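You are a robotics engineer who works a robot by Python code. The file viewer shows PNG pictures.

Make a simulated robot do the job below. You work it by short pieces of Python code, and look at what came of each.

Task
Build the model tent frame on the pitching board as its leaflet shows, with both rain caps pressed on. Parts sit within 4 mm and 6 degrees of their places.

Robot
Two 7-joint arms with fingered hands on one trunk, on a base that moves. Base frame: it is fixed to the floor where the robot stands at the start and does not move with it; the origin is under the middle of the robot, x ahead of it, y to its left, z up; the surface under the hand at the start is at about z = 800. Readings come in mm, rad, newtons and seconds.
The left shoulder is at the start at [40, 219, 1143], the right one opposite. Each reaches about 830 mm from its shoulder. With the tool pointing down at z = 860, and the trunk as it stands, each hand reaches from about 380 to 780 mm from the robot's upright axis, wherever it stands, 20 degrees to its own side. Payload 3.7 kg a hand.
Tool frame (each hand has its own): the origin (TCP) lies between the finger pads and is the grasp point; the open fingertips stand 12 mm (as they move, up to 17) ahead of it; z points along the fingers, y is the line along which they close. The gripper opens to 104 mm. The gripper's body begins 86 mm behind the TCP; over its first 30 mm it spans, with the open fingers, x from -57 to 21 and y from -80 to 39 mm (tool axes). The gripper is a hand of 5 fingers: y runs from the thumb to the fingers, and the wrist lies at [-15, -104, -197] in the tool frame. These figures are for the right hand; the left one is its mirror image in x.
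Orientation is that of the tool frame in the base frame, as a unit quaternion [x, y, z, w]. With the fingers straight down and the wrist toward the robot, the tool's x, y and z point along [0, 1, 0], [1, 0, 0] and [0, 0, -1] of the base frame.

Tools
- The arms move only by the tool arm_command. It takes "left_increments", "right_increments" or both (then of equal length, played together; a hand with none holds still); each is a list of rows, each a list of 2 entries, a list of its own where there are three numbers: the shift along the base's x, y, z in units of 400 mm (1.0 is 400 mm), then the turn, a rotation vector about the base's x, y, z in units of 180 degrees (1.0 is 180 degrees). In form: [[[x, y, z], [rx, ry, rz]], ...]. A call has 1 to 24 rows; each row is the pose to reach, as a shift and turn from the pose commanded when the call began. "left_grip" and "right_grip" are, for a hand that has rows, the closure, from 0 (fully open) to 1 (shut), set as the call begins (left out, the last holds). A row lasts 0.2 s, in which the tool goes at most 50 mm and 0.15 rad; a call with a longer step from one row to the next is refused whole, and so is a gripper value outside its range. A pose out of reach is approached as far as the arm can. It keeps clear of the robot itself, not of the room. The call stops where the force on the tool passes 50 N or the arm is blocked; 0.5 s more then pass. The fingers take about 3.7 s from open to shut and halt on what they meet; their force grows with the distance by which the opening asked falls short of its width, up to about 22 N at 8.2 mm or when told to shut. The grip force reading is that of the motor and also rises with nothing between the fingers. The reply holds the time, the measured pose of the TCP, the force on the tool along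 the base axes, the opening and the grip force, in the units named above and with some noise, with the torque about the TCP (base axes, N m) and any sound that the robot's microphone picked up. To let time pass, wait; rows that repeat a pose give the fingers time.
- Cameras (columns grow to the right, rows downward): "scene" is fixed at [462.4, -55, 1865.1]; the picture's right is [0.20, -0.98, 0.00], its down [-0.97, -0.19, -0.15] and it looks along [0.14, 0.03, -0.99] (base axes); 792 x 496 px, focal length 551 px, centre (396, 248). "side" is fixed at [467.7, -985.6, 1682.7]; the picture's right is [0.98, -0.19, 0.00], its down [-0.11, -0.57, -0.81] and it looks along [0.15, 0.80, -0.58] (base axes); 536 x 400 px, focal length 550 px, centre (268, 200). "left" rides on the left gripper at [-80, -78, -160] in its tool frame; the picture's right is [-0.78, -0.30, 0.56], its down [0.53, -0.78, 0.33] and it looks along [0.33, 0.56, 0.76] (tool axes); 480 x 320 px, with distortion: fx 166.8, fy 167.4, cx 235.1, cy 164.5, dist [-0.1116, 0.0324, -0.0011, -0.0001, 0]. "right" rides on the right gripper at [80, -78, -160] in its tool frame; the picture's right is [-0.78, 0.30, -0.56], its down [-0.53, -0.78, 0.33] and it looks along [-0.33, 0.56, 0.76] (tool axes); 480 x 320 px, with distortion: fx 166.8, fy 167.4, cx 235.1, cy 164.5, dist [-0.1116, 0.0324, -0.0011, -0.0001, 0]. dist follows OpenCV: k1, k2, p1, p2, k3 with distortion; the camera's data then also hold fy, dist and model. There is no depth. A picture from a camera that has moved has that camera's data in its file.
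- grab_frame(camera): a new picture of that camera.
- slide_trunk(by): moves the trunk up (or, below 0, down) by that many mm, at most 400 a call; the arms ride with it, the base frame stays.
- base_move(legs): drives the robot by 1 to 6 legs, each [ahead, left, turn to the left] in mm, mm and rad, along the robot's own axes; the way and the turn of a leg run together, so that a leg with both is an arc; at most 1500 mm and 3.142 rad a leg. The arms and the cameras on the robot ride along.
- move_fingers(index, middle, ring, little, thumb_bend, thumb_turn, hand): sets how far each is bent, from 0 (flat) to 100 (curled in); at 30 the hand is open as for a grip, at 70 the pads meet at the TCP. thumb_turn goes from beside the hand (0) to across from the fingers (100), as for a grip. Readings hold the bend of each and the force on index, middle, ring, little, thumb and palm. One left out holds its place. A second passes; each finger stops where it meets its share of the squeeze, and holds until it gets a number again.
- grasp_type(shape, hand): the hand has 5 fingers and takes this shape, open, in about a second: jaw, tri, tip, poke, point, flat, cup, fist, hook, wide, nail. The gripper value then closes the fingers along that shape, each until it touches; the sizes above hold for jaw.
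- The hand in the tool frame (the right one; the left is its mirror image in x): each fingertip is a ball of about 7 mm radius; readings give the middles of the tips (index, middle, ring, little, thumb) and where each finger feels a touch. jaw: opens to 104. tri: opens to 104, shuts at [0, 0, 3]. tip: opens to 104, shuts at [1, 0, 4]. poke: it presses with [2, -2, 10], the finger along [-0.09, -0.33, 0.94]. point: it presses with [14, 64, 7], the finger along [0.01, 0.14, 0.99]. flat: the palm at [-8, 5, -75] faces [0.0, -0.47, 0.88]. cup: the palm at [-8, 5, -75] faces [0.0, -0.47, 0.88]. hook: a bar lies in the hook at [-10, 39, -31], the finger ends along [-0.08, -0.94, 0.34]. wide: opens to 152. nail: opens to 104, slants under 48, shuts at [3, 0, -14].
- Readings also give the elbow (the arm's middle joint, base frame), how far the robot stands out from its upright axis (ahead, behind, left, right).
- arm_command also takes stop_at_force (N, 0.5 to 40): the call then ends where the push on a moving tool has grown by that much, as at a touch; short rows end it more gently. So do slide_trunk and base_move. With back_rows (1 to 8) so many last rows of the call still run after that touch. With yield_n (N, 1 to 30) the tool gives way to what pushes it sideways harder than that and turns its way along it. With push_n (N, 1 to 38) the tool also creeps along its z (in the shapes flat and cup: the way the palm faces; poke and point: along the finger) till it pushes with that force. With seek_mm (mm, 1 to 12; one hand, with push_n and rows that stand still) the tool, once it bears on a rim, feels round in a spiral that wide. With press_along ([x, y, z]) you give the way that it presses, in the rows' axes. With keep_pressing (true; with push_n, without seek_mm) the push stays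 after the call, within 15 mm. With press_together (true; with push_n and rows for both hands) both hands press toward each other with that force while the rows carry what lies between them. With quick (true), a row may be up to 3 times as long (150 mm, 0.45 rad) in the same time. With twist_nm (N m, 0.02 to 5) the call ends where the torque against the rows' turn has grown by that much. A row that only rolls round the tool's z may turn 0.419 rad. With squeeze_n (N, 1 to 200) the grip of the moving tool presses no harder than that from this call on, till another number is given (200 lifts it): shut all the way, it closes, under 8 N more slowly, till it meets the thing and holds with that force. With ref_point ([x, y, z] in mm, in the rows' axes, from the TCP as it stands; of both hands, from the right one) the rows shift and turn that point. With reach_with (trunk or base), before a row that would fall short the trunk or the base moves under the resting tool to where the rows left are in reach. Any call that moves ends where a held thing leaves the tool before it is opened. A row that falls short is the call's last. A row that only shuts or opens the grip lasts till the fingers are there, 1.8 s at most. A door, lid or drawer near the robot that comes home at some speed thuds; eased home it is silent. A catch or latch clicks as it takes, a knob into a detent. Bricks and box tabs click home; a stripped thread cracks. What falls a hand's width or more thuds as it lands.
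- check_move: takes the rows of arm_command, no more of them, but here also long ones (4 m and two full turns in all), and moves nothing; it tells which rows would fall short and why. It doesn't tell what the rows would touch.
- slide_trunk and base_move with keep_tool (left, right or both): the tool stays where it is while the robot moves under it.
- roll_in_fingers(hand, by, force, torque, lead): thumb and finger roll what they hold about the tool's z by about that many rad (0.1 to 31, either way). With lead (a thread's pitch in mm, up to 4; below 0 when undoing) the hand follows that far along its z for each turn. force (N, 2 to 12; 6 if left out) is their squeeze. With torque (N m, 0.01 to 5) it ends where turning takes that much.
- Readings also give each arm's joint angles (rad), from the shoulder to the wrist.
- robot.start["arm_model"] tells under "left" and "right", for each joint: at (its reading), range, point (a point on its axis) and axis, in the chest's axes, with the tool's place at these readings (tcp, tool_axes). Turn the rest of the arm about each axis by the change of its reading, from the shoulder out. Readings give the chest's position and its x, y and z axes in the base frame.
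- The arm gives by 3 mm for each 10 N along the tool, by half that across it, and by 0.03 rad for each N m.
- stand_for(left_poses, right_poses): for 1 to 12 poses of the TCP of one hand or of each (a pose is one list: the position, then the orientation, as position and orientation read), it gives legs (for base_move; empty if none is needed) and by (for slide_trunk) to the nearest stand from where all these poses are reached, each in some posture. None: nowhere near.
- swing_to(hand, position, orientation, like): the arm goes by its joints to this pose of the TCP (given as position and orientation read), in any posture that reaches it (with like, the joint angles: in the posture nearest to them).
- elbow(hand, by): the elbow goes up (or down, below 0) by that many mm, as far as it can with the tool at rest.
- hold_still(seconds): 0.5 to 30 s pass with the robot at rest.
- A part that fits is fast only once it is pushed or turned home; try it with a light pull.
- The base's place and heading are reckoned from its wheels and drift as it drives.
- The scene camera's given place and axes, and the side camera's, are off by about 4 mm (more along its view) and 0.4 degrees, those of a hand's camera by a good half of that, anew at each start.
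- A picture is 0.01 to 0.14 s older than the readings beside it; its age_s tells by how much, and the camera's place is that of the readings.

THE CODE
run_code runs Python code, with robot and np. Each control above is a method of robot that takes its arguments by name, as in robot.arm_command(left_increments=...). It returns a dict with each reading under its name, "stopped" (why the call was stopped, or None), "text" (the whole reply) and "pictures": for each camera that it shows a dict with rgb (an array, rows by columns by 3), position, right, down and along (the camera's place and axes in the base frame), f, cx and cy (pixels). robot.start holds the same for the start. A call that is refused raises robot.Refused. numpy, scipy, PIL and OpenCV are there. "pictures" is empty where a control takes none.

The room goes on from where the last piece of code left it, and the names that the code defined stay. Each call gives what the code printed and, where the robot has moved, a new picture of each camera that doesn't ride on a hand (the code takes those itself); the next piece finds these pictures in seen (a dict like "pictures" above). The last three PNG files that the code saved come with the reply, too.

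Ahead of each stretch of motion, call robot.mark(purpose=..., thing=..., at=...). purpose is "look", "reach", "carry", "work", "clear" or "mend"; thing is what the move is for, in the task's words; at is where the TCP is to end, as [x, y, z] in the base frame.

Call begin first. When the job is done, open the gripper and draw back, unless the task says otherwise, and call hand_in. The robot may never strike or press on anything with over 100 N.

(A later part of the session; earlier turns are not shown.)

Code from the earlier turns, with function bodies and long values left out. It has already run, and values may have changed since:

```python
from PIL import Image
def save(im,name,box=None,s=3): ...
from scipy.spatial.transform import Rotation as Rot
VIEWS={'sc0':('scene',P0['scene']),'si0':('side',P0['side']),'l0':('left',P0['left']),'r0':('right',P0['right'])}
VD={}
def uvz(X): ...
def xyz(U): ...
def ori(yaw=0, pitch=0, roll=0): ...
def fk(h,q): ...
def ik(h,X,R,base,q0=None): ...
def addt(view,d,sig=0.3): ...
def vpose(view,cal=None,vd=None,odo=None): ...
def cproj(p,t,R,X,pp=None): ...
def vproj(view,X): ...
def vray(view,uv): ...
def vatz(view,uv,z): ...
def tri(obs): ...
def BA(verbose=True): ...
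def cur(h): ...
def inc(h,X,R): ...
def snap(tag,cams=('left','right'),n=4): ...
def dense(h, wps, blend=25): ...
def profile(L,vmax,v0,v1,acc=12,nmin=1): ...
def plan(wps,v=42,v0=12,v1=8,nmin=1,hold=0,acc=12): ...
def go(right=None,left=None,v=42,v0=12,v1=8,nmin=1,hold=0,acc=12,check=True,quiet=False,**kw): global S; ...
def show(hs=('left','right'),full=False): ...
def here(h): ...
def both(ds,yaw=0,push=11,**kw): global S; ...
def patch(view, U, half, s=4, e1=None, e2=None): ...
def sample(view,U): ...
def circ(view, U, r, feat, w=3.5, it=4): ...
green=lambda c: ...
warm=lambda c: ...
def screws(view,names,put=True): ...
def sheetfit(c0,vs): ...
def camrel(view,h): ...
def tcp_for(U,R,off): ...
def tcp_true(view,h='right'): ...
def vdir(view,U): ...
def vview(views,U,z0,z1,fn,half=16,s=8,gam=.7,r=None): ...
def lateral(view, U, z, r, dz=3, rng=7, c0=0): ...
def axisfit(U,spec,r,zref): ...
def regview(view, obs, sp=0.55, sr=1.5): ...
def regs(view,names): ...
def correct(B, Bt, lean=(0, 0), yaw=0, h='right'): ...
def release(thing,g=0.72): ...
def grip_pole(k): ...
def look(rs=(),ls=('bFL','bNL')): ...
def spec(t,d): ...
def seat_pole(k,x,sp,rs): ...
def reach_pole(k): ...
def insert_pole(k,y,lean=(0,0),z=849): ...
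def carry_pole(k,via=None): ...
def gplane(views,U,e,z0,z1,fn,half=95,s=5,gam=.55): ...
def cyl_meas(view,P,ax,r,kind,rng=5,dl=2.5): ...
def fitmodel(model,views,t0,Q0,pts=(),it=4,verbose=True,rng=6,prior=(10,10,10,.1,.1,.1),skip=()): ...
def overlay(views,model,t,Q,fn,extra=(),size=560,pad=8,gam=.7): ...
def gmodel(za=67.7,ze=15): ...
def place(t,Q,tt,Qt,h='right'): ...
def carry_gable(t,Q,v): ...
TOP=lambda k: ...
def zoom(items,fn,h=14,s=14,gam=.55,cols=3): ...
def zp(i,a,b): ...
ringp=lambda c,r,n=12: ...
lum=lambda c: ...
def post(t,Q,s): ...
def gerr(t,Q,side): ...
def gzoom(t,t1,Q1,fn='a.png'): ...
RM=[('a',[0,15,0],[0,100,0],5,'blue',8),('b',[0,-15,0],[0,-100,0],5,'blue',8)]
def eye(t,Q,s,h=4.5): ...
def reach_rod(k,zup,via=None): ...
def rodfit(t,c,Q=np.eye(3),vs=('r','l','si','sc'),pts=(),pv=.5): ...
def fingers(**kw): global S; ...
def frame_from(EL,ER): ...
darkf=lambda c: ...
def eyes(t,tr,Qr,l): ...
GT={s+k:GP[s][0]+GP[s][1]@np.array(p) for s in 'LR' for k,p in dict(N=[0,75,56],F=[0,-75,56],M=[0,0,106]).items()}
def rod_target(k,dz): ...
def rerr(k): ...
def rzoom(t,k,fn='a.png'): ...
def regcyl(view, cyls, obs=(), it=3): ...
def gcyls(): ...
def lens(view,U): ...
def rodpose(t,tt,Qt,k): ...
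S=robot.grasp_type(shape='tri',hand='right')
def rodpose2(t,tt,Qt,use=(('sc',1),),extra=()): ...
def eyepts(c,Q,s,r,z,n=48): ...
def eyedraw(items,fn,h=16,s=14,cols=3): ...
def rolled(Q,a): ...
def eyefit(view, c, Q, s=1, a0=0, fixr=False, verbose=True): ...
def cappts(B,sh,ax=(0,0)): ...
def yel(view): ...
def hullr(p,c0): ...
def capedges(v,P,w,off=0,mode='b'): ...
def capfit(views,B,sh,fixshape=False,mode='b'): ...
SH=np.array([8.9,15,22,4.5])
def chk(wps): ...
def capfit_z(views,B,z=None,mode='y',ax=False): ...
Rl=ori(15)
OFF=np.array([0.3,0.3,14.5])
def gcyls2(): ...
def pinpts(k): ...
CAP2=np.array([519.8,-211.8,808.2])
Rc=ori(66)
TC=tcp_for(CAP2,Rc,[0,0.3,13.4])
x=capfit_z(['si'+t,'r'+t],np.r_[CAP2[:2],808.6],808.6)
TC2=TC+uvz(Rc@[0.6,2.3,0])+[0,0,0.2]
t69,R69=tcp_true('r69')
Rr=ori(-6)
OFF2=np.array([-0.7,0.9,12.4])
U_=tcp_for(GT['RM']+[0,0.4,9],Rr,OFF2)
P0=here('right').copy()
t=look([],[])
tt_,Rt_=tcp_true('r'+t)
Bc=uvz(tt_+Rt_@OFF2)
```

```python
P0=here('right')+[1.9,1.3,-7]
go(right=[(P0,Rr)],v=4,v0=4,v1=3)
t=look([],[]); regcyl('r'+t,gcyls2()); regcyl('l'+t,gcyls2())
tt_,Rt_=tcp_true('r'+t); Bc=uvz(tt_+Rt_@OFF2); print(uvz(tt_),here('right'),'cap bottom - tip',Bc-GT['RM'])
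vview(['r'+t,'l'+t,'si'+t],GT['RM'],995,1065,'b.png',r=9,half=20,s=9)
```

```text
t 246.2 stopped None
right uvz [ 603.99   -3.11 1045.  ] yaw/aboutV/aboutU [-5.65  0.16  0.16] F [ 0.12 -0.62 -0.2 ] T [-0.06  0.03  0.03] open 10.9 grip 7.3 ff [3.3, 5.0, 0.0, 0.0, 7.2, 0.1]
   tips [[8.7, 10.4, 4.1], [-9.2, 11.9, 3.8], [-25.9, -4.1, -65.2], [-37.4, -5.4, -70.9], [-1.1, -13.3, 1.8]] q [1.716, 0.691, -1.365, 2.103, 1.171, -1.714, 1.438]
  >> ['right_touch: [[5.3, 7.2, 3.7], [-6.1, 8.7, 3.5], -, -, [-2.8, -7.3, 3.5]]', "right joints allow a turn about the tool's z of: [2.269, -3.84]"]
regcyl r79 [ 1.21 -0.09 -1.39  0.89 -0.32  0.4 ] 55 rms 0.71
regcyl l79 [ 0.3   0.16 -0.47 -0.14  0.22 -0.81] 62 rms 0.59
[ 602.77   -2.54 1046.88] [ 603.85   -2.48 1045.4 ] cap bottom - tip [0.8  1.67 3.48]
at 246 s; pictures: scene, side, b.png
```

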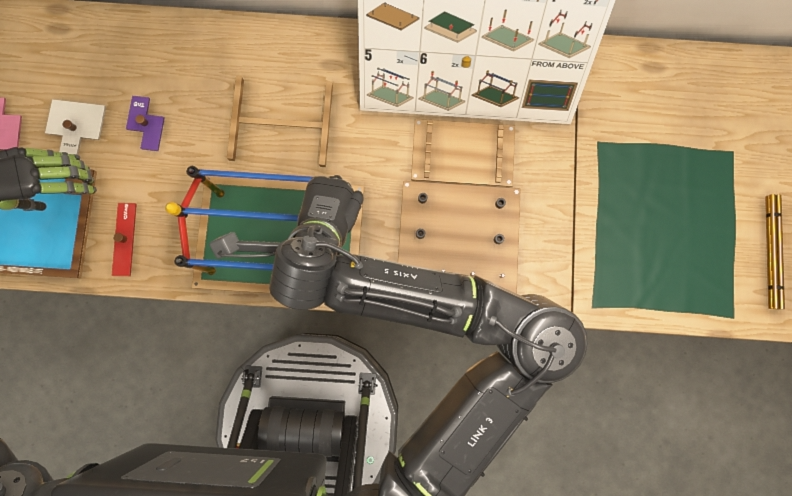

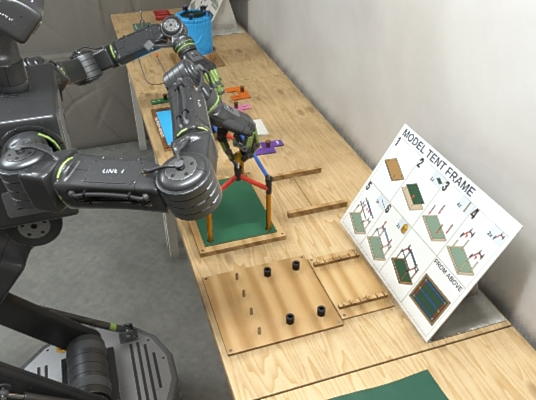

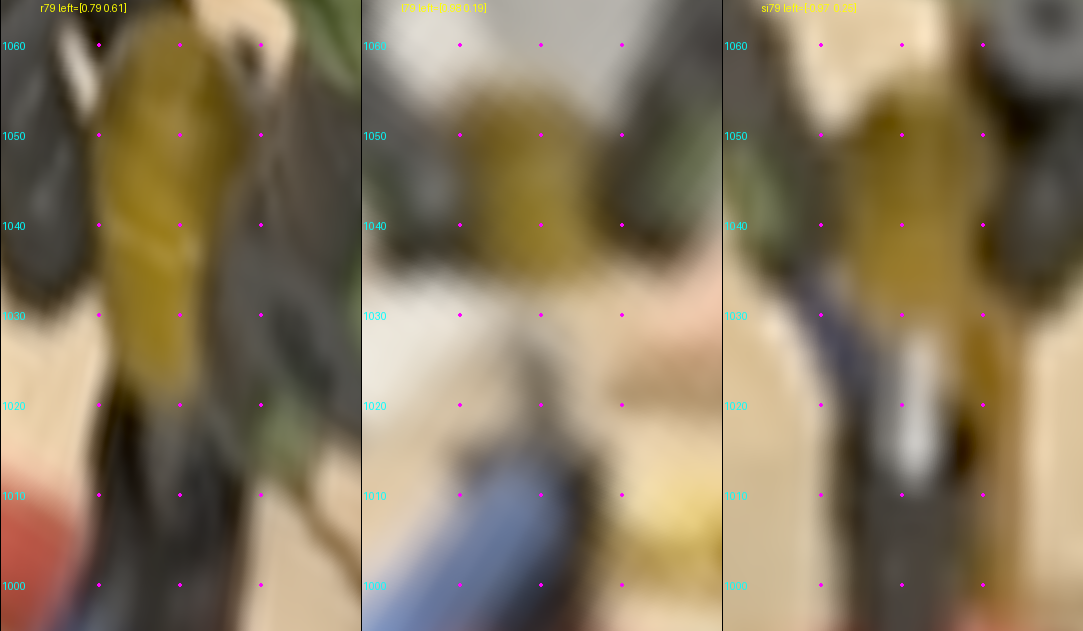

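```python
P0=here('right')+[-0.5,0.1,0]
go(right=[(P0+[0,0,-3],Rr,1),(P0+[0,0,-17],Rr)],v=3,v0=3,v1=2,stop_at_force=3)
z1=S['right_position'][2]
if z1<1033:
    P0=here('right').copy()
    robot.mark(purpose='work',thing='rain cap',at=xyz(P0+[0,0,-3]).tolist())
    go(right=[(P0+[0,0,-8.5],Rr)],v=1.3,v0=1.2,v1=1,stop_at_force=15,squeeze_n=20,right_grip=1.0)
t=look([],[]); regcyl('r'+t,gcyls2()); regcyl('l'+t,gcyls2())
tt_,Rt_=tcp_true('r'+t); print(uvz(tt_),here('right'))
vview(['r'+t,'l'+t,'si'+t],GT['RM'],995,1065,'b.png',r=9,half=20,s=9)
```

```text
t 248.1 stopped None
right uvz [ 603.37   -4.03 1027.4 ] yaw/aboutV/aboutU [-5.65  0.16  0.16] F [-1.13 -0.15  1.7 ] T [-0.01 -0.01 -0.01] open 12.0 grip 9.2 ff [3.6, 4.7, 0.1, 0.0, 6.9, 0.0]
   tips [[8.3, 8.8, 4.4], [-9.3, 11.7, 3.4], [-25.9, -4.1, -65.2], [-37.4, -5.4, -70.9], [-1.5, -14.1, 2.0]] q [1.682, 0.698, -1.384, 2.126, 1.129, -1.696, 1.457]
  >> ['right_touch: [[5.5, 7.3, 3.8], [-6.2, 8.1, 3.0], -, -, [-1.4, -8.4, 2.4]]', "right joints allow a turn about the tool's z of: [2.269, -4.014]", 'heard: snap']
t 249.9 stopped None
right uvz [ 603.62   -2.86 1026.8 ] yaw/aboutV/aboutU [-5.66 -0.41  0.4 ] F [-1.69  0.22 13.4 ] T [-0.03 -0.08  0.03] open 10.2 grip 20.2 ff [11.3, 14.0, 0.0, 0.0, 20.3, 0.0]
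   tips [[8.5, 8.5, 3.5], [-10.0, 10.8, 3.1], [-25.9, -4.1, -65.2], [-37.4, -5.4, -70.9], [-0.4, -12.3, 1.4]] q [1.674, 0.7, -1.386, 2.129, 1.115, -1.689, 1.459]
  >> ['right_touch: [[4.2, 6.5, 3.2], [-6.4, 7.7, 3.9], -, -, [-1.0, -8.2, 2.0]]', "right joints allow a turn about the tool's z of: [2.094, -4.014]"]
regcyl r80 [ 0.35 -0.1  -1.45  0.15 -0.89  1.38] 50 rms 0.50
regcyl l80 [ 1.59 -0.09 -0.91  1.01  1.31  0.08] 61 rms 0.47
[ 601.49   -1.13 1028.23] [ 603.35   -2.38 1019.9 ]
at 250 s; pictures: scene, side, b.png
```

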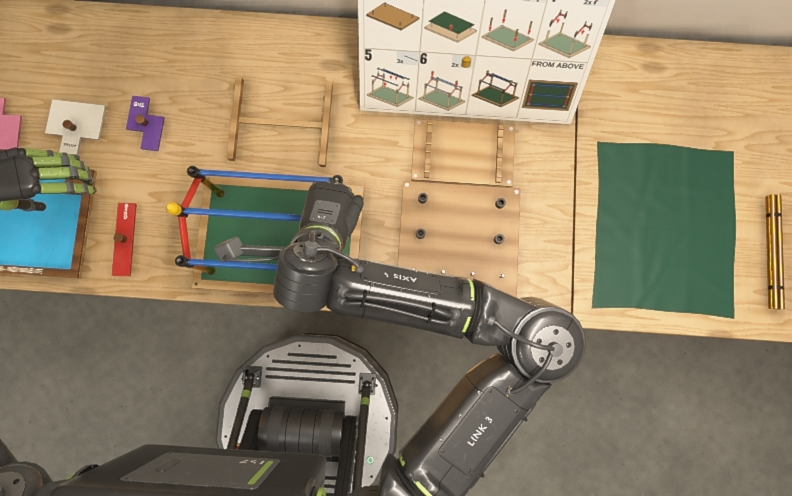

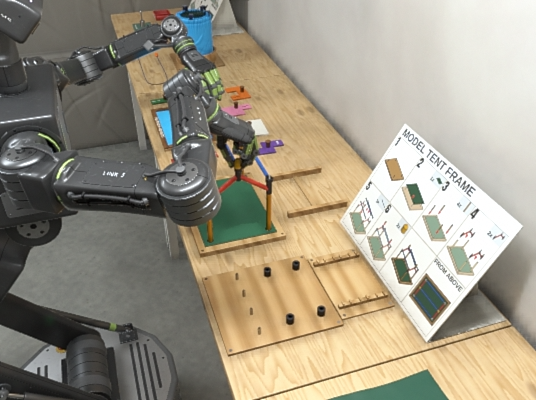

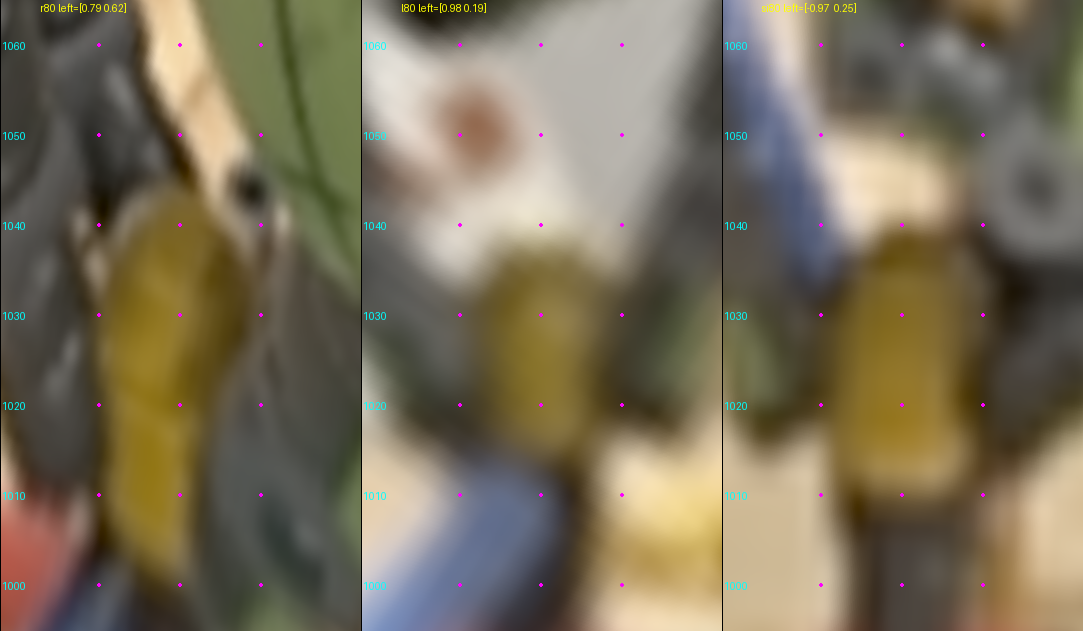

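```python
P0=here('right').copy()
robot.mark(purpose='work',thing='rain cap',at=xyz(P0+[0,0,11.5]).tolist())
go(right=[(P0+[0,-.3,11.5],Rr)],v=2.8,v0=2.8,v1=1.5)
t=look([],[])
vview(['si80','si'+t],GT['RM'],975,1050,'b.png',r=9,half=26,s=9)
uv=vproj('si'+t,xyz(GT['RM'])).astype(int)
A_=VIEWS['si80'][1]['rgb'].astype(float);B_=VIEWS['si'+t][1]['rgb'].astype(float)
save(np.hstack([x_[uv[1]-30:uv[1]+90,uv[0]-60:uv[0]+60] for x_ in(B_,128+2*(B_-A_))]),'a.png',(0,0,240,120),5)
```

```text
t 251.2 stopped None
right uvz [ 602.59   -3.83 1029.7 ] yaw/aboutV/aboutU [-5.65  0.16  0.16] F [-0.15  0.42 -0.3 ] T [-0.02  0.01  0.01] open 10.1 grip 19.7 ff [10.2, 12.9, 0.0, 0.0, 17.4, 0.0]
   tips [[9.1, 9.5, 4.0], [-8.4, 12.6, 3.4], [-25.9, -4.1, -65.2], [-37.4, -5.4, -70.9], [-1.4, -13.0, 2.5]] q [1.682, 0.696, -1.377, 2.122, 1.133, -1.702, 1.454]
  >> ['right_touch: [[3.5, 7.0, 4.0], [-7.4, 8.4, 2.8], -, -, [-2.3, -8.3, 2.6]]', "right joints allow a turn about the tool's z of: [2.269, -4.014]"]
at 251 s; pictures: scene, side, b.png, a.png
```

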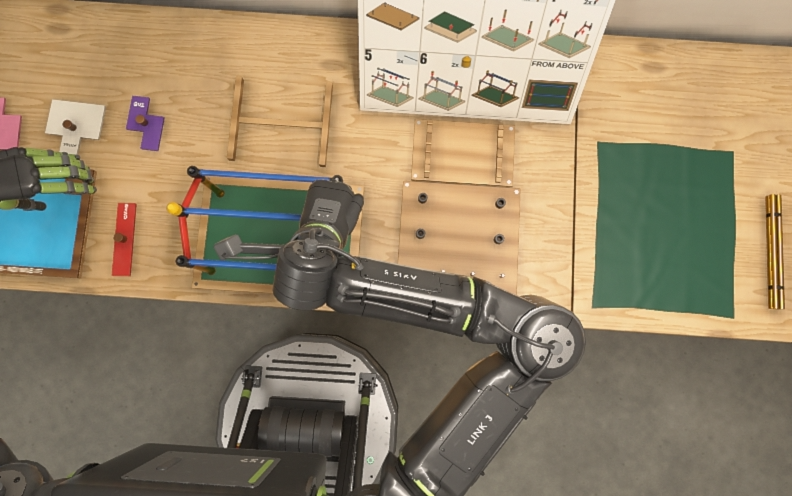

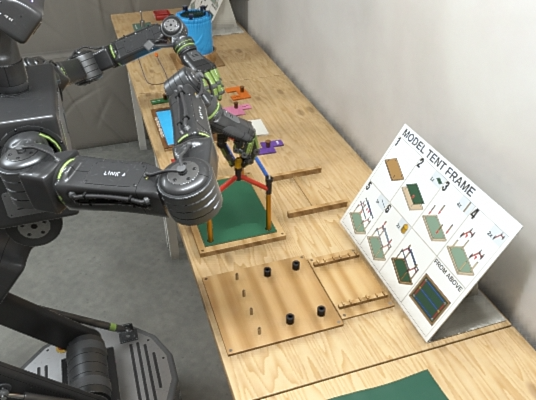

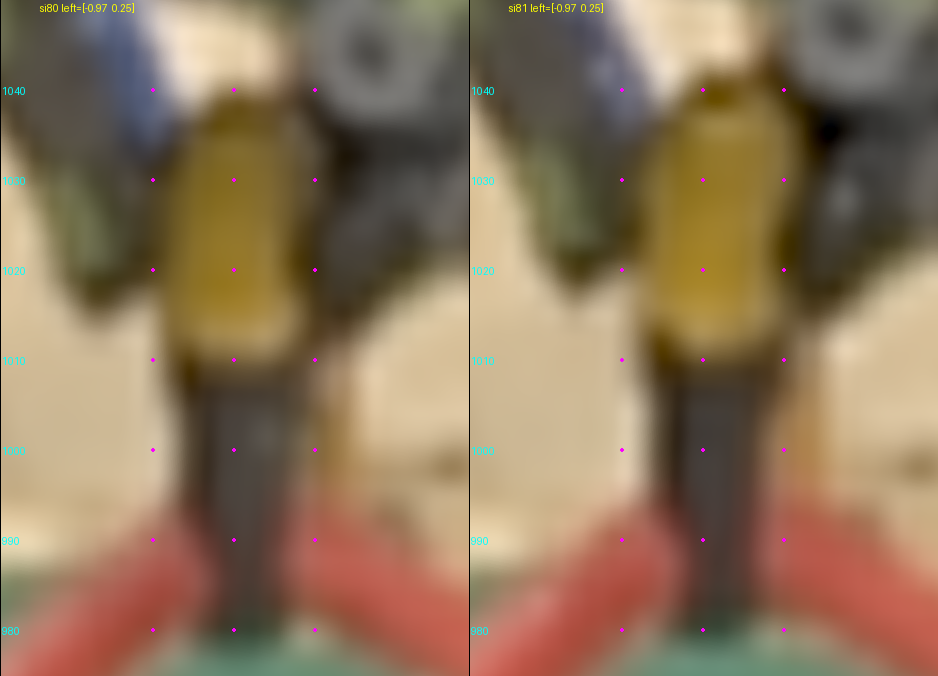

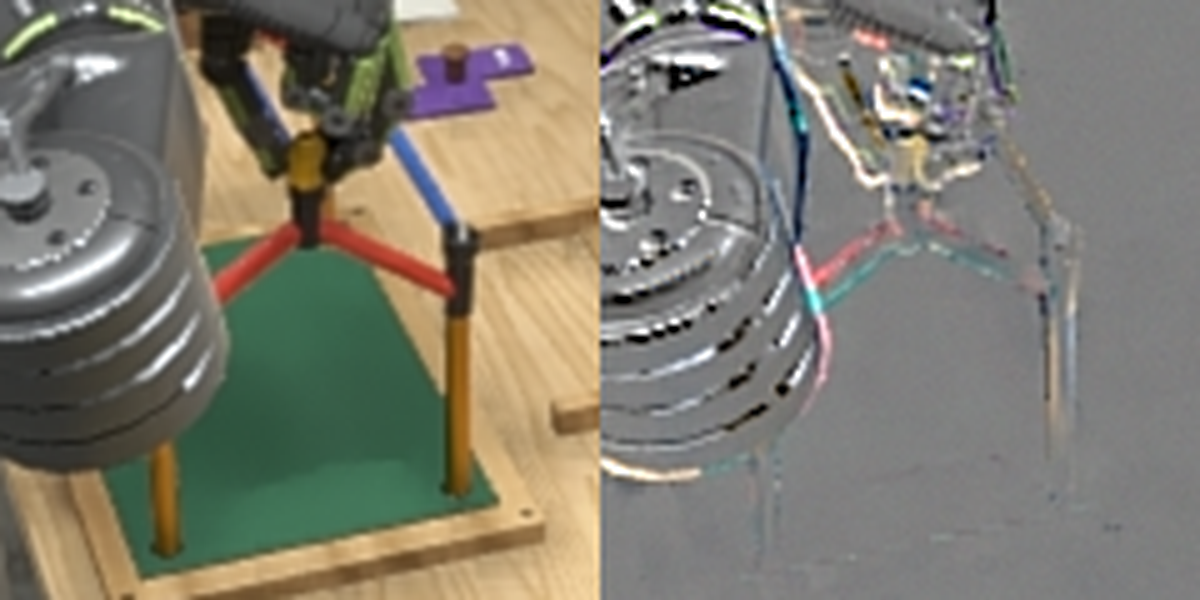

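```python
uv=vproj('l'+t,xyz(GT['RM'])).astype(int)
A_=VIEWS['l80'][1]['rgb'].astype(float);B_=VIEWS['l'+t][1]['rgb'].astype(float)
save(np.hstack([x_[max(0,uv[1]-40):uv[1]+80,uv[0]-40:uv[0]+80] for x_ in(B_,128+2*(B_-A_))]),'a.png',(0,0,240,120),5)
A_=VIEWS['r80'][1]['rgb'].astype(float);B_=VIEWS['r'+t][1]['rgb'].astype(float)
save(np.hstack([x_[150:250,170:270] for x_ in(A_,B_,128+2*(B_-A_))]),'b.png',(0,0,300,100),5)
gc=gcyls()
VIEWS['l81b']=(VIEWS['l80'][0],dict(VIEWS['l80'][1],rgb=VIEWS['l81'][1]['rgb'])); VD['l81b']=VD['l80'].copy()
for A_,B_,r,kind,N in gc:
    if kind=='red' and A_[1]<100:
        ax=(B_-A_)/np.linalg.norm(B_-A_)
        for v in('l80','l81b','si80','si81'):
            m=[cyl_meas(v,A_+(B_-A_)*s,ax,r,kind,5) for s in np.linspace(0,1,7)]; m=[x_ for x_ in m if x_]
            if m: print(A_.round(),v,np.round(np.mean([x_[0] for x_ in m]),2),m[0][1],len(m))
```

```text
[585.  -5. 980.] l80 -0.29 [-0.55 -0.3   0.78] 7
[585.  -5. 980.] l81b 1.93 [-0.55 -0.3   0.78] 7
[585.  -5. 980.] si80 0.84 [ 0.47 -0.57 -0.67] 6
[585.  -5. 980.] si81 -0.37 [ 0.47 -0.57 -0.67] 5
[621.  -5. 980.] l80 1.37 [-0.58  0.09 -0.81] 4
[621.  -5. 980.] l81b 0.97 [-0.58  0.09 -0.81] 4
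[621.  -5. 980.] si80 -0.05 [0.54 0.37 0.76] 7
[621.  -5. 980.] si81 0.37 [0.54 0.37 0.76] 7
at 251 s; pictures: a.png, b.png
```

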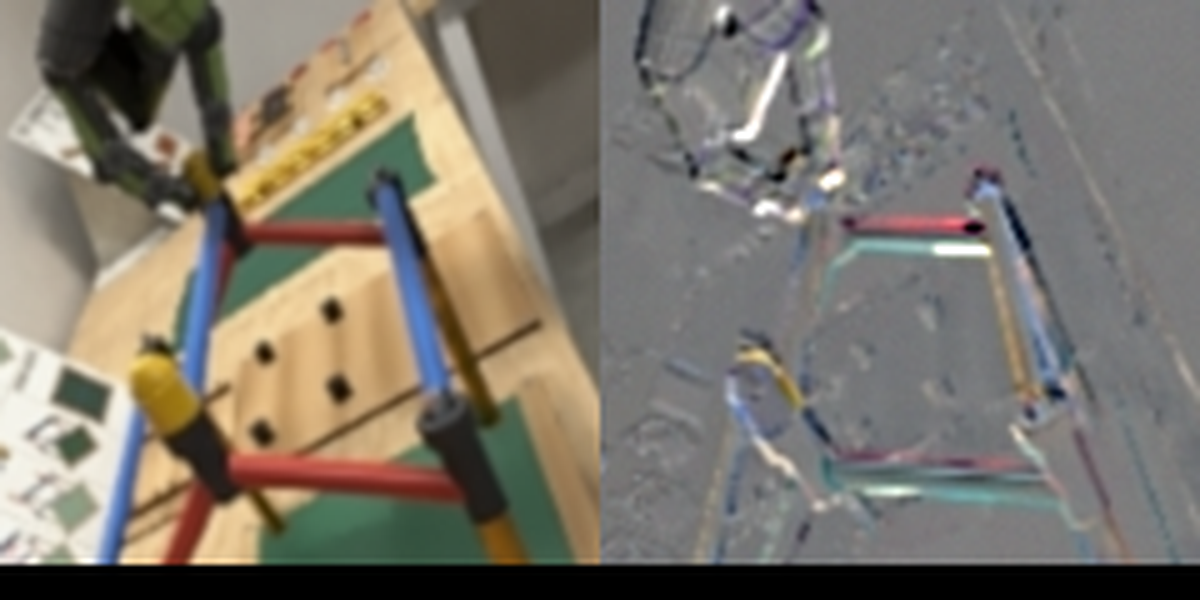

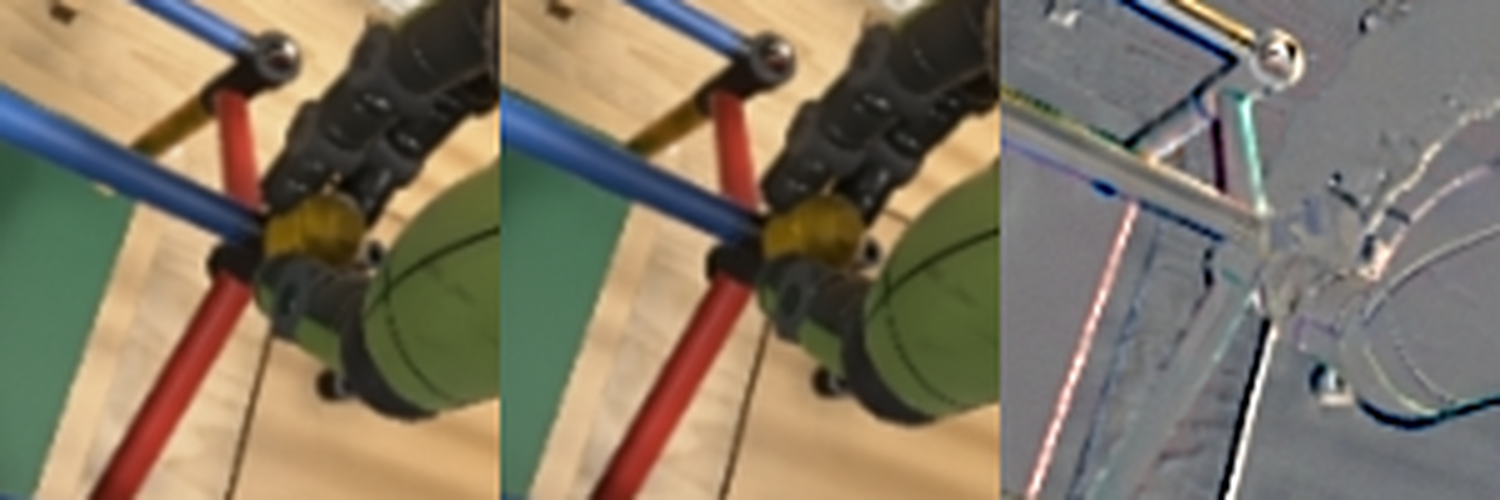

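```python
P0=here('right').copy()
robot.mark(purpose='work',thing='rain cap',at=xyz(P0+[0,0,-6]).tolist())
go(right=[(P0+[-.5,0,-6],Rr)],v=2.5,v0=2.5,v1=1.5)
release('rain cap',0.74); print(S['right_finger forces'],S['right_opening'])
if max(S['right_finger forces'])<.6:
    E_=np.array([590,-190,1085.])
    robot.mark(purpose='clear',thing='tent frame',at=xyz(E_).tolist())
    P0=here('right').copy()
    go(right=[(P0+[0,0,62],Rr,25),(E_,ori(0))],v=35,v0=8,v1=8,right_grip=0.3)
t=look([],[]); regcyl('l'+t,gcyls2())
save(VIEWS['sc'+t][1]['rgb'],'a.png',(150,140,390,320),5)
save(VIEWS['l'+t][1]['rgb'],'b.png',(190,10,370,190),5)
save(VIEWS['r'+t][1]['rgb'],'c.png',(0,0,480,320),2.5)
```

```text
t 252.2 stopped None
right uvz [ 602.12   -2.05 1026.8 ] yaw/aboutV/aboutU [-5.74 -0.17  0.32] F [-0.19  0.13  4.8 ] T [-0.   -0.03 -0.02] open 10.1 grip 20.0 ff [10.4, 13.3, 0.0, 0.0, 18.1, 0.1]
   tips [[9.1, 9.5, 4.0], [-8.4, 12.6, 3.4], [-25.9, -4.1, -65.2], [-37.4, -5.4, -70.9], [-1.4, -13.0, 2.5]] q [1.674, 0.698, -1.381, 2.131, 1.121, -1.698, 1.461]
  >> ['right_touch: [[3.6, 6.3, 4.0], [-7.1, 9.1, 3.2], -, -, [-2.2, -7.6, 1.9]]', "right joints allow a turn about the tool's z of: [2.269, -4.014]"]
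  >> ['left_mean force: [-0.12, -0.05, -0.04]', 'right_mean force: [0.02, 0.13, 0.53]', "right joints allow a turn about the tool's z of: [2.269, -4.014]"]
[0.0, 0.0, 0.0, 0.0, 0.0, 0.0] 28.4
t 257.0 stopped None
right uvz [ 590.74 -189.39 1085.1 ] yaw/aboutV/aboutU [0.59 0.06 0.25] F [-0.07  0.21  0.2 ] T [0.01 0.01 0.03] open 75.1 grip 0.1 ff [0.0, 0.0, 0.0, 0.0, 0.1, 0.0]
   tips [[7.8, 43.3, 3.1], [-8.3, 42.7, 3.6], [-24.7, -6.5, -54.8], [-37.1, -9.4, -62.0], [0.0, -45.2, 2.7]] q [1.686, 1.265, -1.183, 2.084, 1.381, -1.534, 0.789]
  >> ["right joints allow a turn about the tool's z of: [2.618, -3.316]"]
regcyl l82 [ 0.07 -0.67 -0.13 -0.14 -0.55 -1.09] 61 rms 0.49
at 257 s; pictures: scene, side, a.png, b.png, c.png
```

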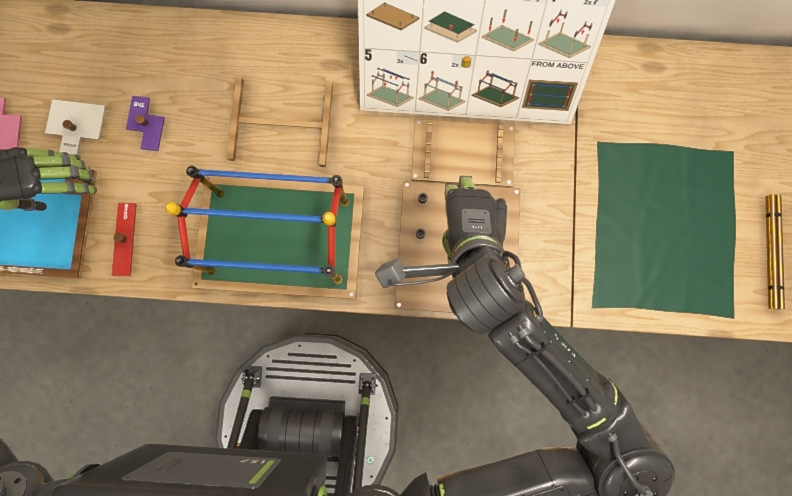

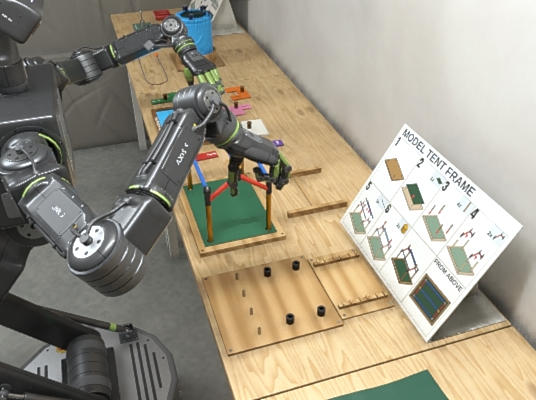

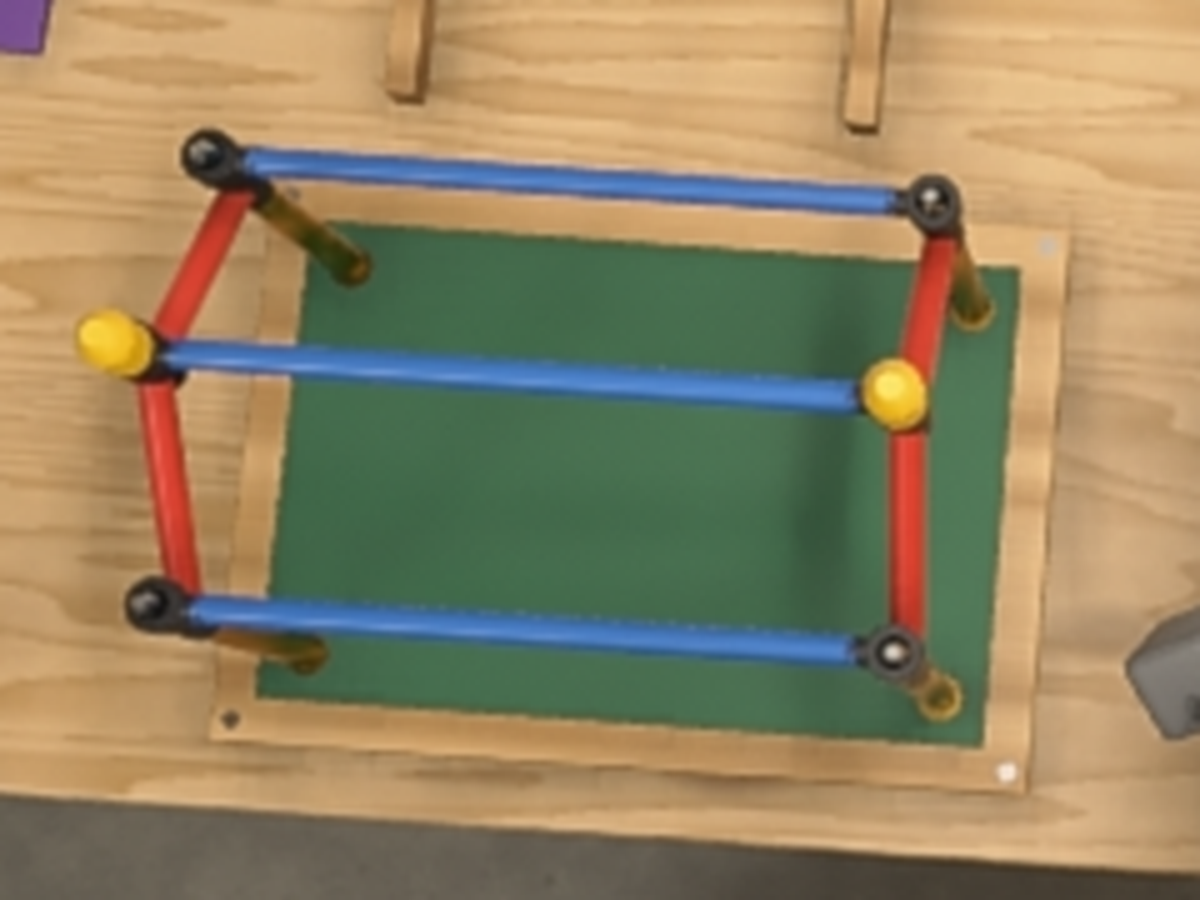

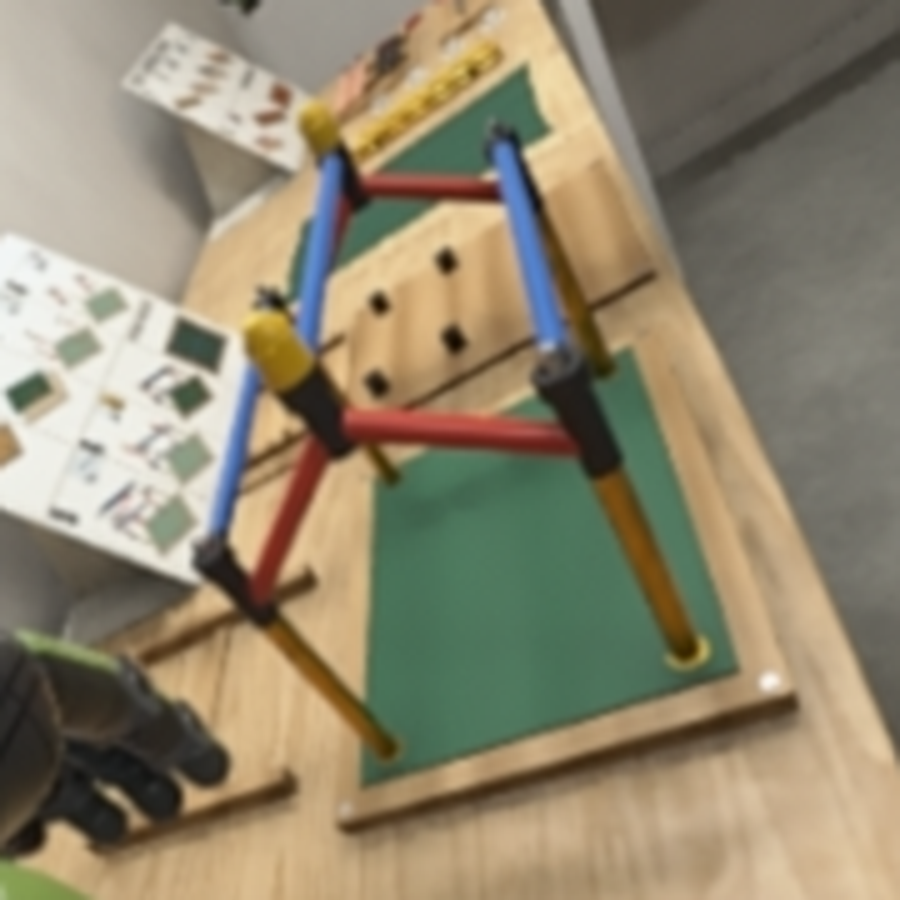

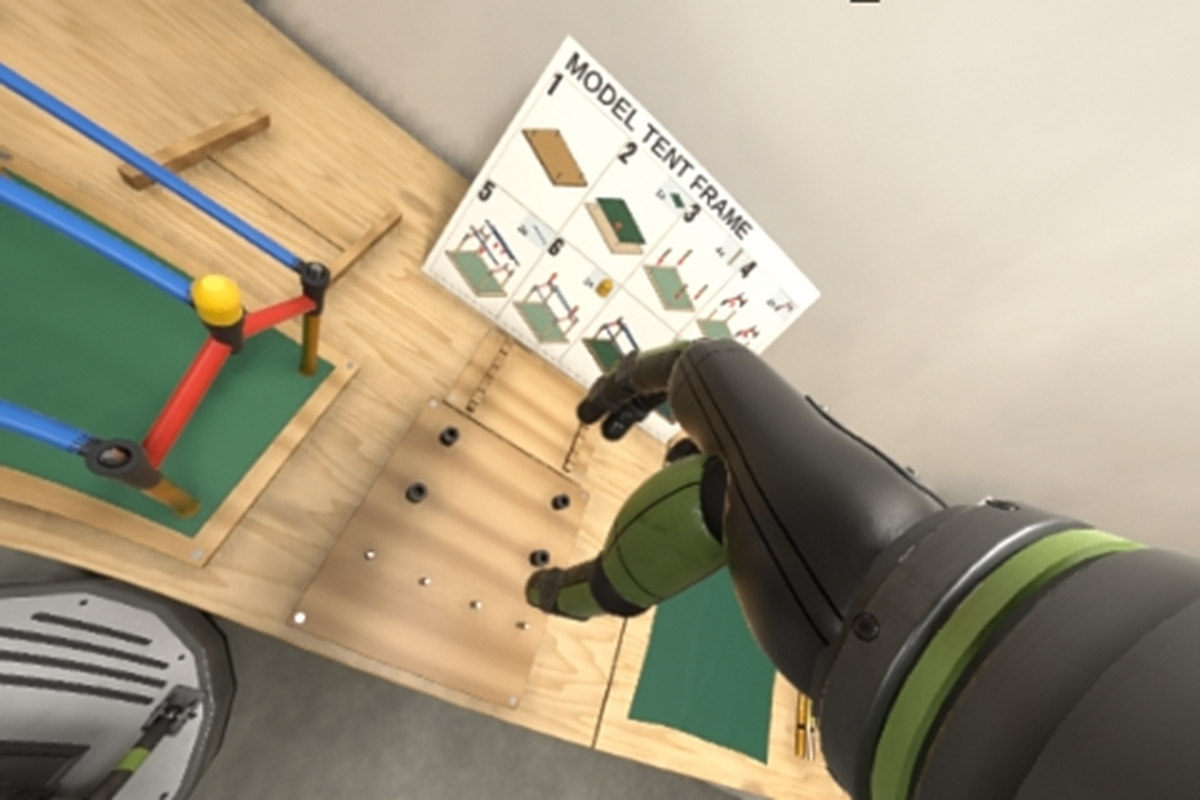

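```python
regs('r82',['tNL','bNR','bFR','tNR','tFL']); regs('l82',['bNL','bFL'])
for k,dz in(('N',-13),('F',-13),('M',-18.6)):
    tt,Qt=rod_target(k,dz); a,b=fitmodel(RM,[v+'82' for v in('r','l','si','sc')],tt,Qt,prior=(10,.5,10,.1,.001,.1),rng=4,verbose=False); print(k,a,Rot.from_matrix(b).as_euler('zyx',degrees=True))
xl=capfit_z(['sc82','l82'],GT['LM']+[0,0,-14.5],None,ax=True); xr=capfit_z(['sc82','l82','r82'],GT['RM']+[0,0,-14.5],None,ax=True)
print(np.degrees(xl[3:]),np.degrees(xr[3:]))
for A_,B_,r,kind,N in gcyls():
    ax=(B_-A_)/np.linalg.norm(B_-A_); o=[]
    for v in('l82','r82','sc82','si82'):
        m=[cyl_meas(v,A_+(B_-A_)*s,ax,r,kind,5) for s in np.linspace(0,1,7)]; m=[x_ for x_ in m if x_]
        if len(m)>3: o.append((v,round(float(np.median([x_[0] for x_ in m])),1)))
    print(kind,A_.round(),o)
A_=robot.start['pictures']['scene']['rgb']; B_=VIEWS['sc82'][1]['rgb']
Image.fromarray(np.vstack([A_[:360],B_[:360]])).resize((1188,1080)).save('a.png')
vview(['l82'],GT['LM'],975,1050,'b.png',r=9,half=20,s=8); vview(['r82','l82'],GT['RM'],975,1050,'c.png',r=9,half=20,s=8)
```

```text
r82 tNL [0.57 0.5 ]  r82 bNR [0.3  0.25]  r82 bFR [0.17 0.61]  r82 tNR [0.38 1.17]  r82 tFL [-0.21  0.89]reg r82 [ 0.31  0.08 -0.37 -0.74  0.54 -0.28] [-0.3  0.5 -0.5 -0.2  0.1  0.1  0.6  0.1  0.8 -0.2]
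  l82 bNL [ 0.11 -1.1 ]  l82 bFL [ 0.02 -0.69]reg l82 [ 0.   -0.03 -0.12  0.14  0.06  0.06] [ 0.3 -0.  -0.4 -0. ]
N [527.61 116.07 968.2 ] [0.26 0.   0.51]
F [678.14 116.19 966.73] [0.16 0.   0.06]
M [ 603.23  115.69 1011.68] [0.12 0.   0.13]
cap [ 602.83  233.99 1014.62   -0.02    0.32] rms 0.37
cap [ 600.29   -7.74 1016.67    0.14    0.38] rms 0.36
[-1.32 18.41] [ 7.88 21.55]
dark [527. 237. 930.] [('l82', 0.1)]
dark [677. 237. 930.] [('l82', 0.1)]
red [585. 237. 980.] [('l82', -0.8), ('sc82', -0.5)]
red [621. 237. 980.] [('l82', 0.5), ('sc82', 0.0)]
dark [527.  -4. 930.] [('l82', -2.2), ('si82', 0.2)]
dark [677.  -4. 930.] [('r82', 0.3), ('sc82', 0.2), ('si82', -0.4)]
red [585.  -5. 980.] [('l82', -0.1), ('r82', -0.0), ('sc82', 0.2), ('si82', 0.2)]
red [621.  -5. 980.] [('l82', 2.1), ('r82', 0.2), ('sc82', 0.1), ('si82', 0.2)]
any [678. 237. 835.] [('l82', 0.1), ('sc82', 0.5), ('si82', -0.1)]
any [678.  -3. 835.] [('l82', -1.3), ('r82', -0.6), ('sc82', 0.3), ('si82', 0.2)]
any [528. 237. 835.] [('l82', 0.5), ('sc82', 0.1), ('si82', -1.1)]
any [528.  -3. 835.] [('l82', -0.1), ('r82', 0.6), ('sc82', 0.1), ('si82', -0.2)]
Traceback (most recent call last):
  File "code122", line 13, in <module>
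    Image.fromarray(np.vstack([A_[:360],B_[:360]])).resize((1188,1080)).save('a.png')
    ~~~~~~~~~~~~~~~^^^^^^^^^^^^^^^^^^^^^^^^^^^^^^^^
TypeError: Cannot handle this data type: (1, 1, 3), <f8
at 257 s; pictures: none, as the robot has not moved
```

```python
Image.fromarray(np.vstack([A_[:360],B_[:360]]).clip(0,255).astype(np.uint8)).resize((1188,1080)).save('a.png')
BL=np.array([603.1,235.8,1016]);BR=np.array([603.2,-4.4,1016])
zoom([(v,list(cappts(B,SH)[::4])) for v,B in(('sc82',BL),('l82',BL),('si77',BL),('sc82',BR),('l82',BR),('r82',BR))],'b.png',h=18,s=12,cols=3,gam=.9)
vview([('l82',BL),('sc82',BL),('r82',BR),('l82',BR)],BR,975,1055,'c.png',r=9,half=20,s=8,gam=.9)
```

```text
at 257 s; pictures: a.png, b.png, c.png
```

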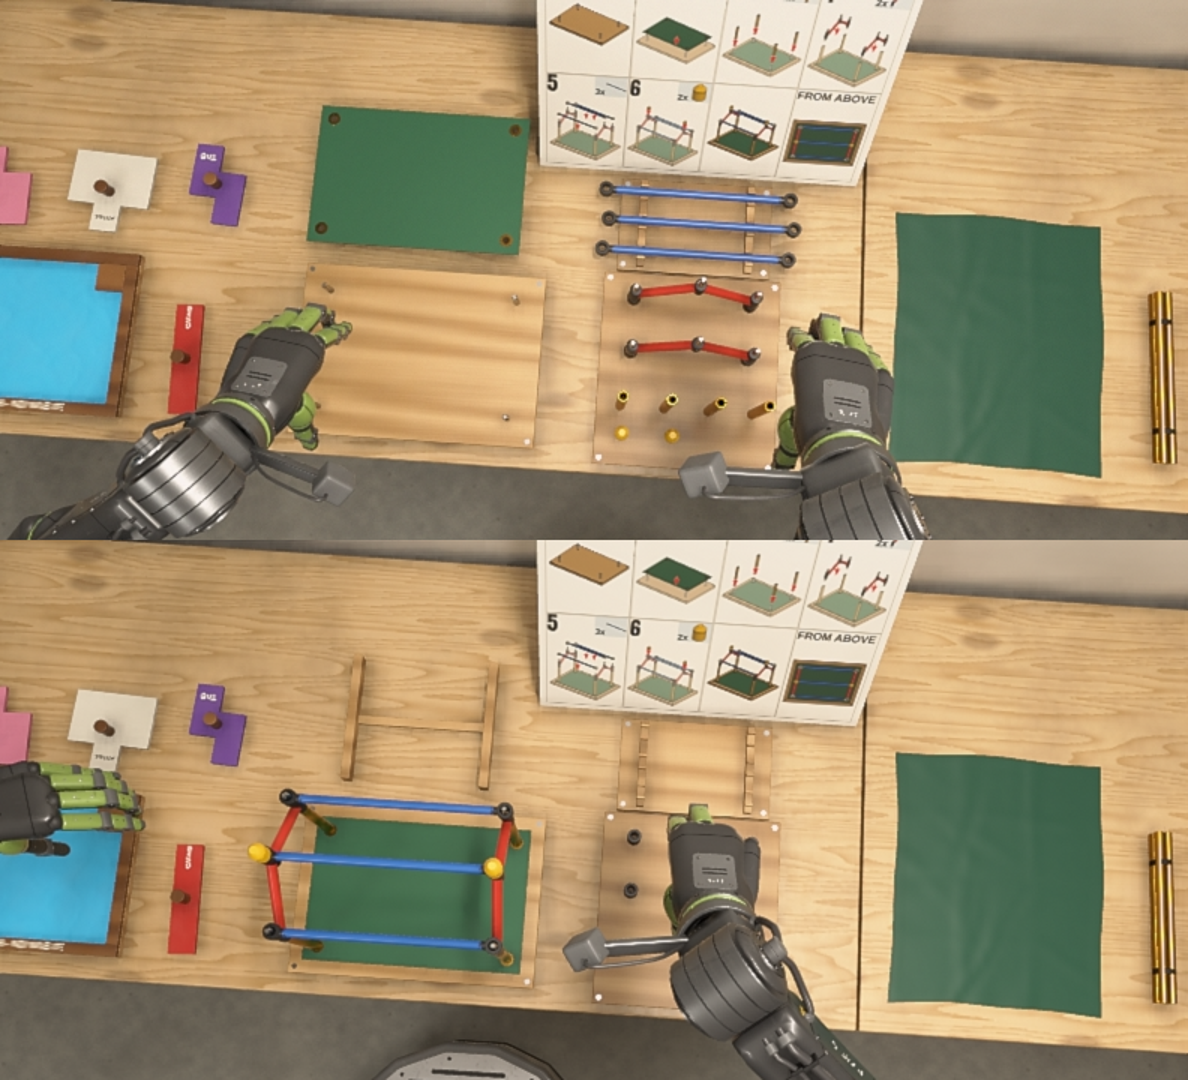

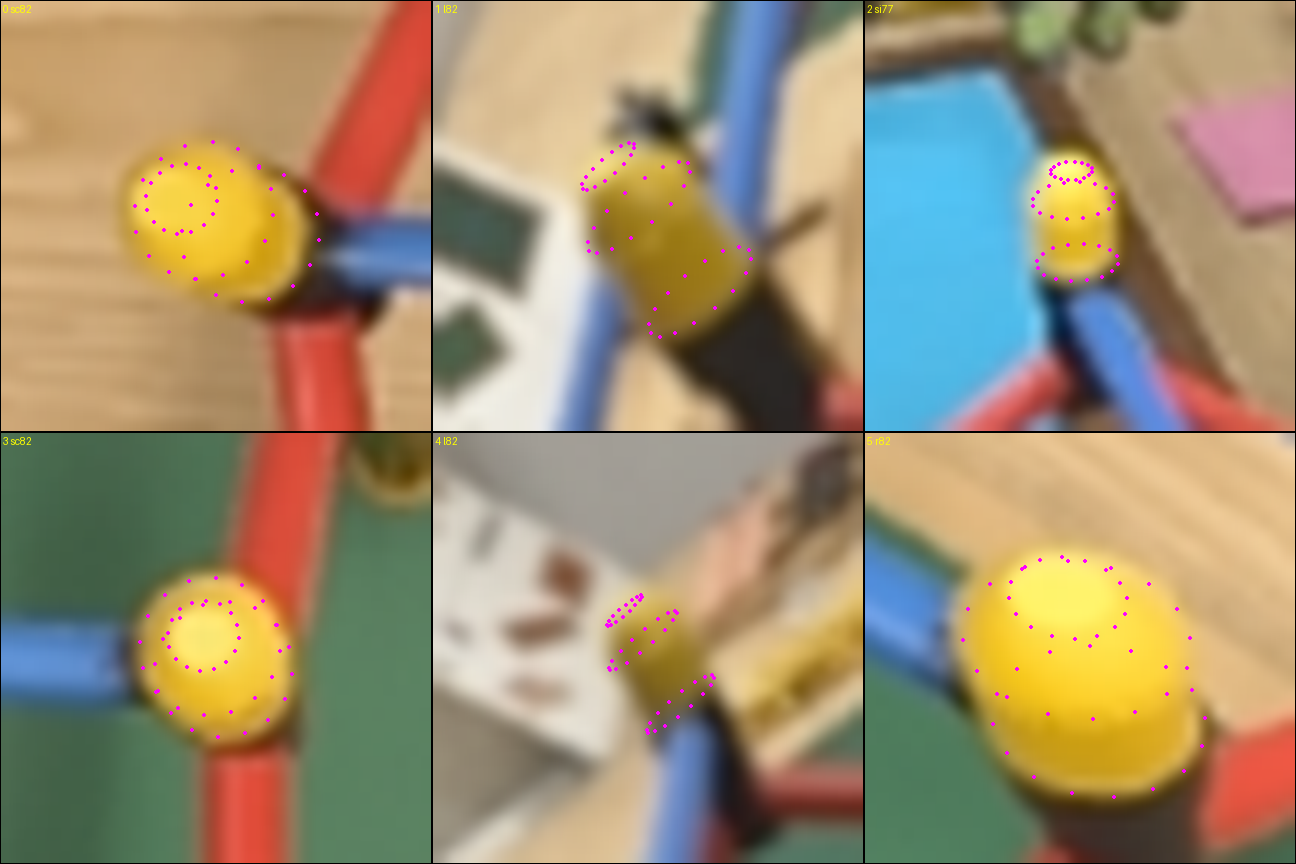

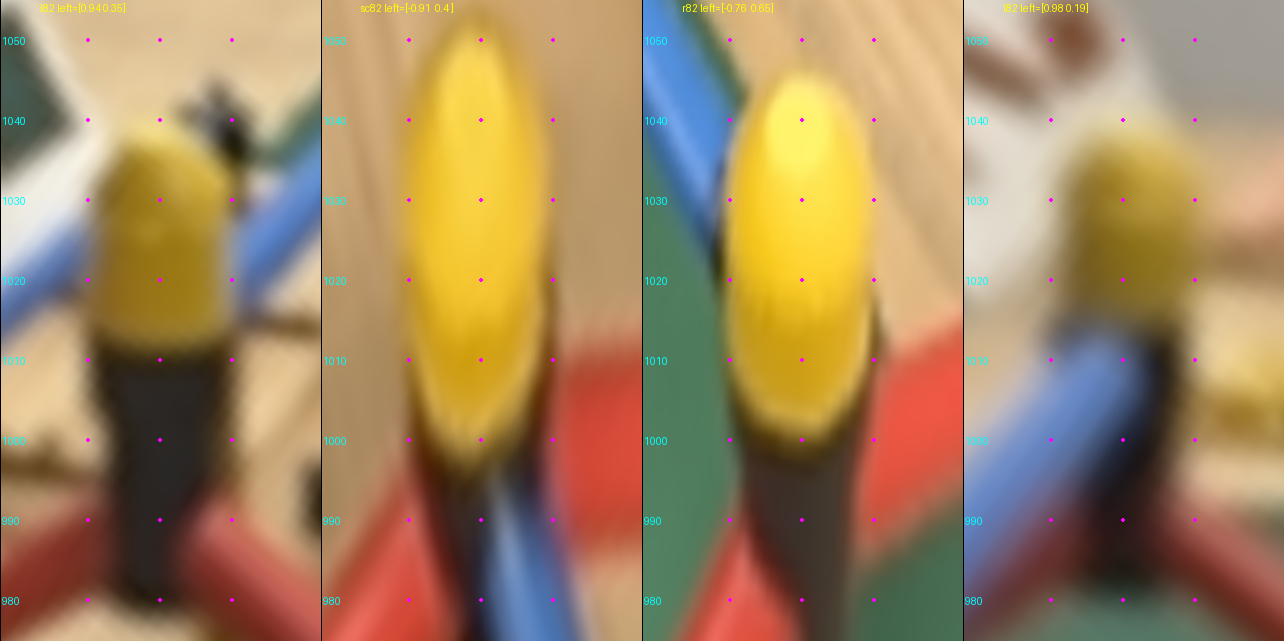

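```python
vview([('l55',GT['LN']),('l58',GT['LN']),('l82',GT['LN']),('l82',GT['LF'])],GT['LN'],920,995,'a.png',r=9,half=20,s=9,gam=.55)
vview([('si77',GT['LN']),('si77',GT['LF']),('si82',GT['RN']),('si77',GT['RF']),('r82',GT['RN']),('r82',GT['RF'])],GT['LN'],920,995,'b.png',r=9,half=16,s=8,gam=.55)
```

```text
at 257 s; pictures: a.png, b.png
```

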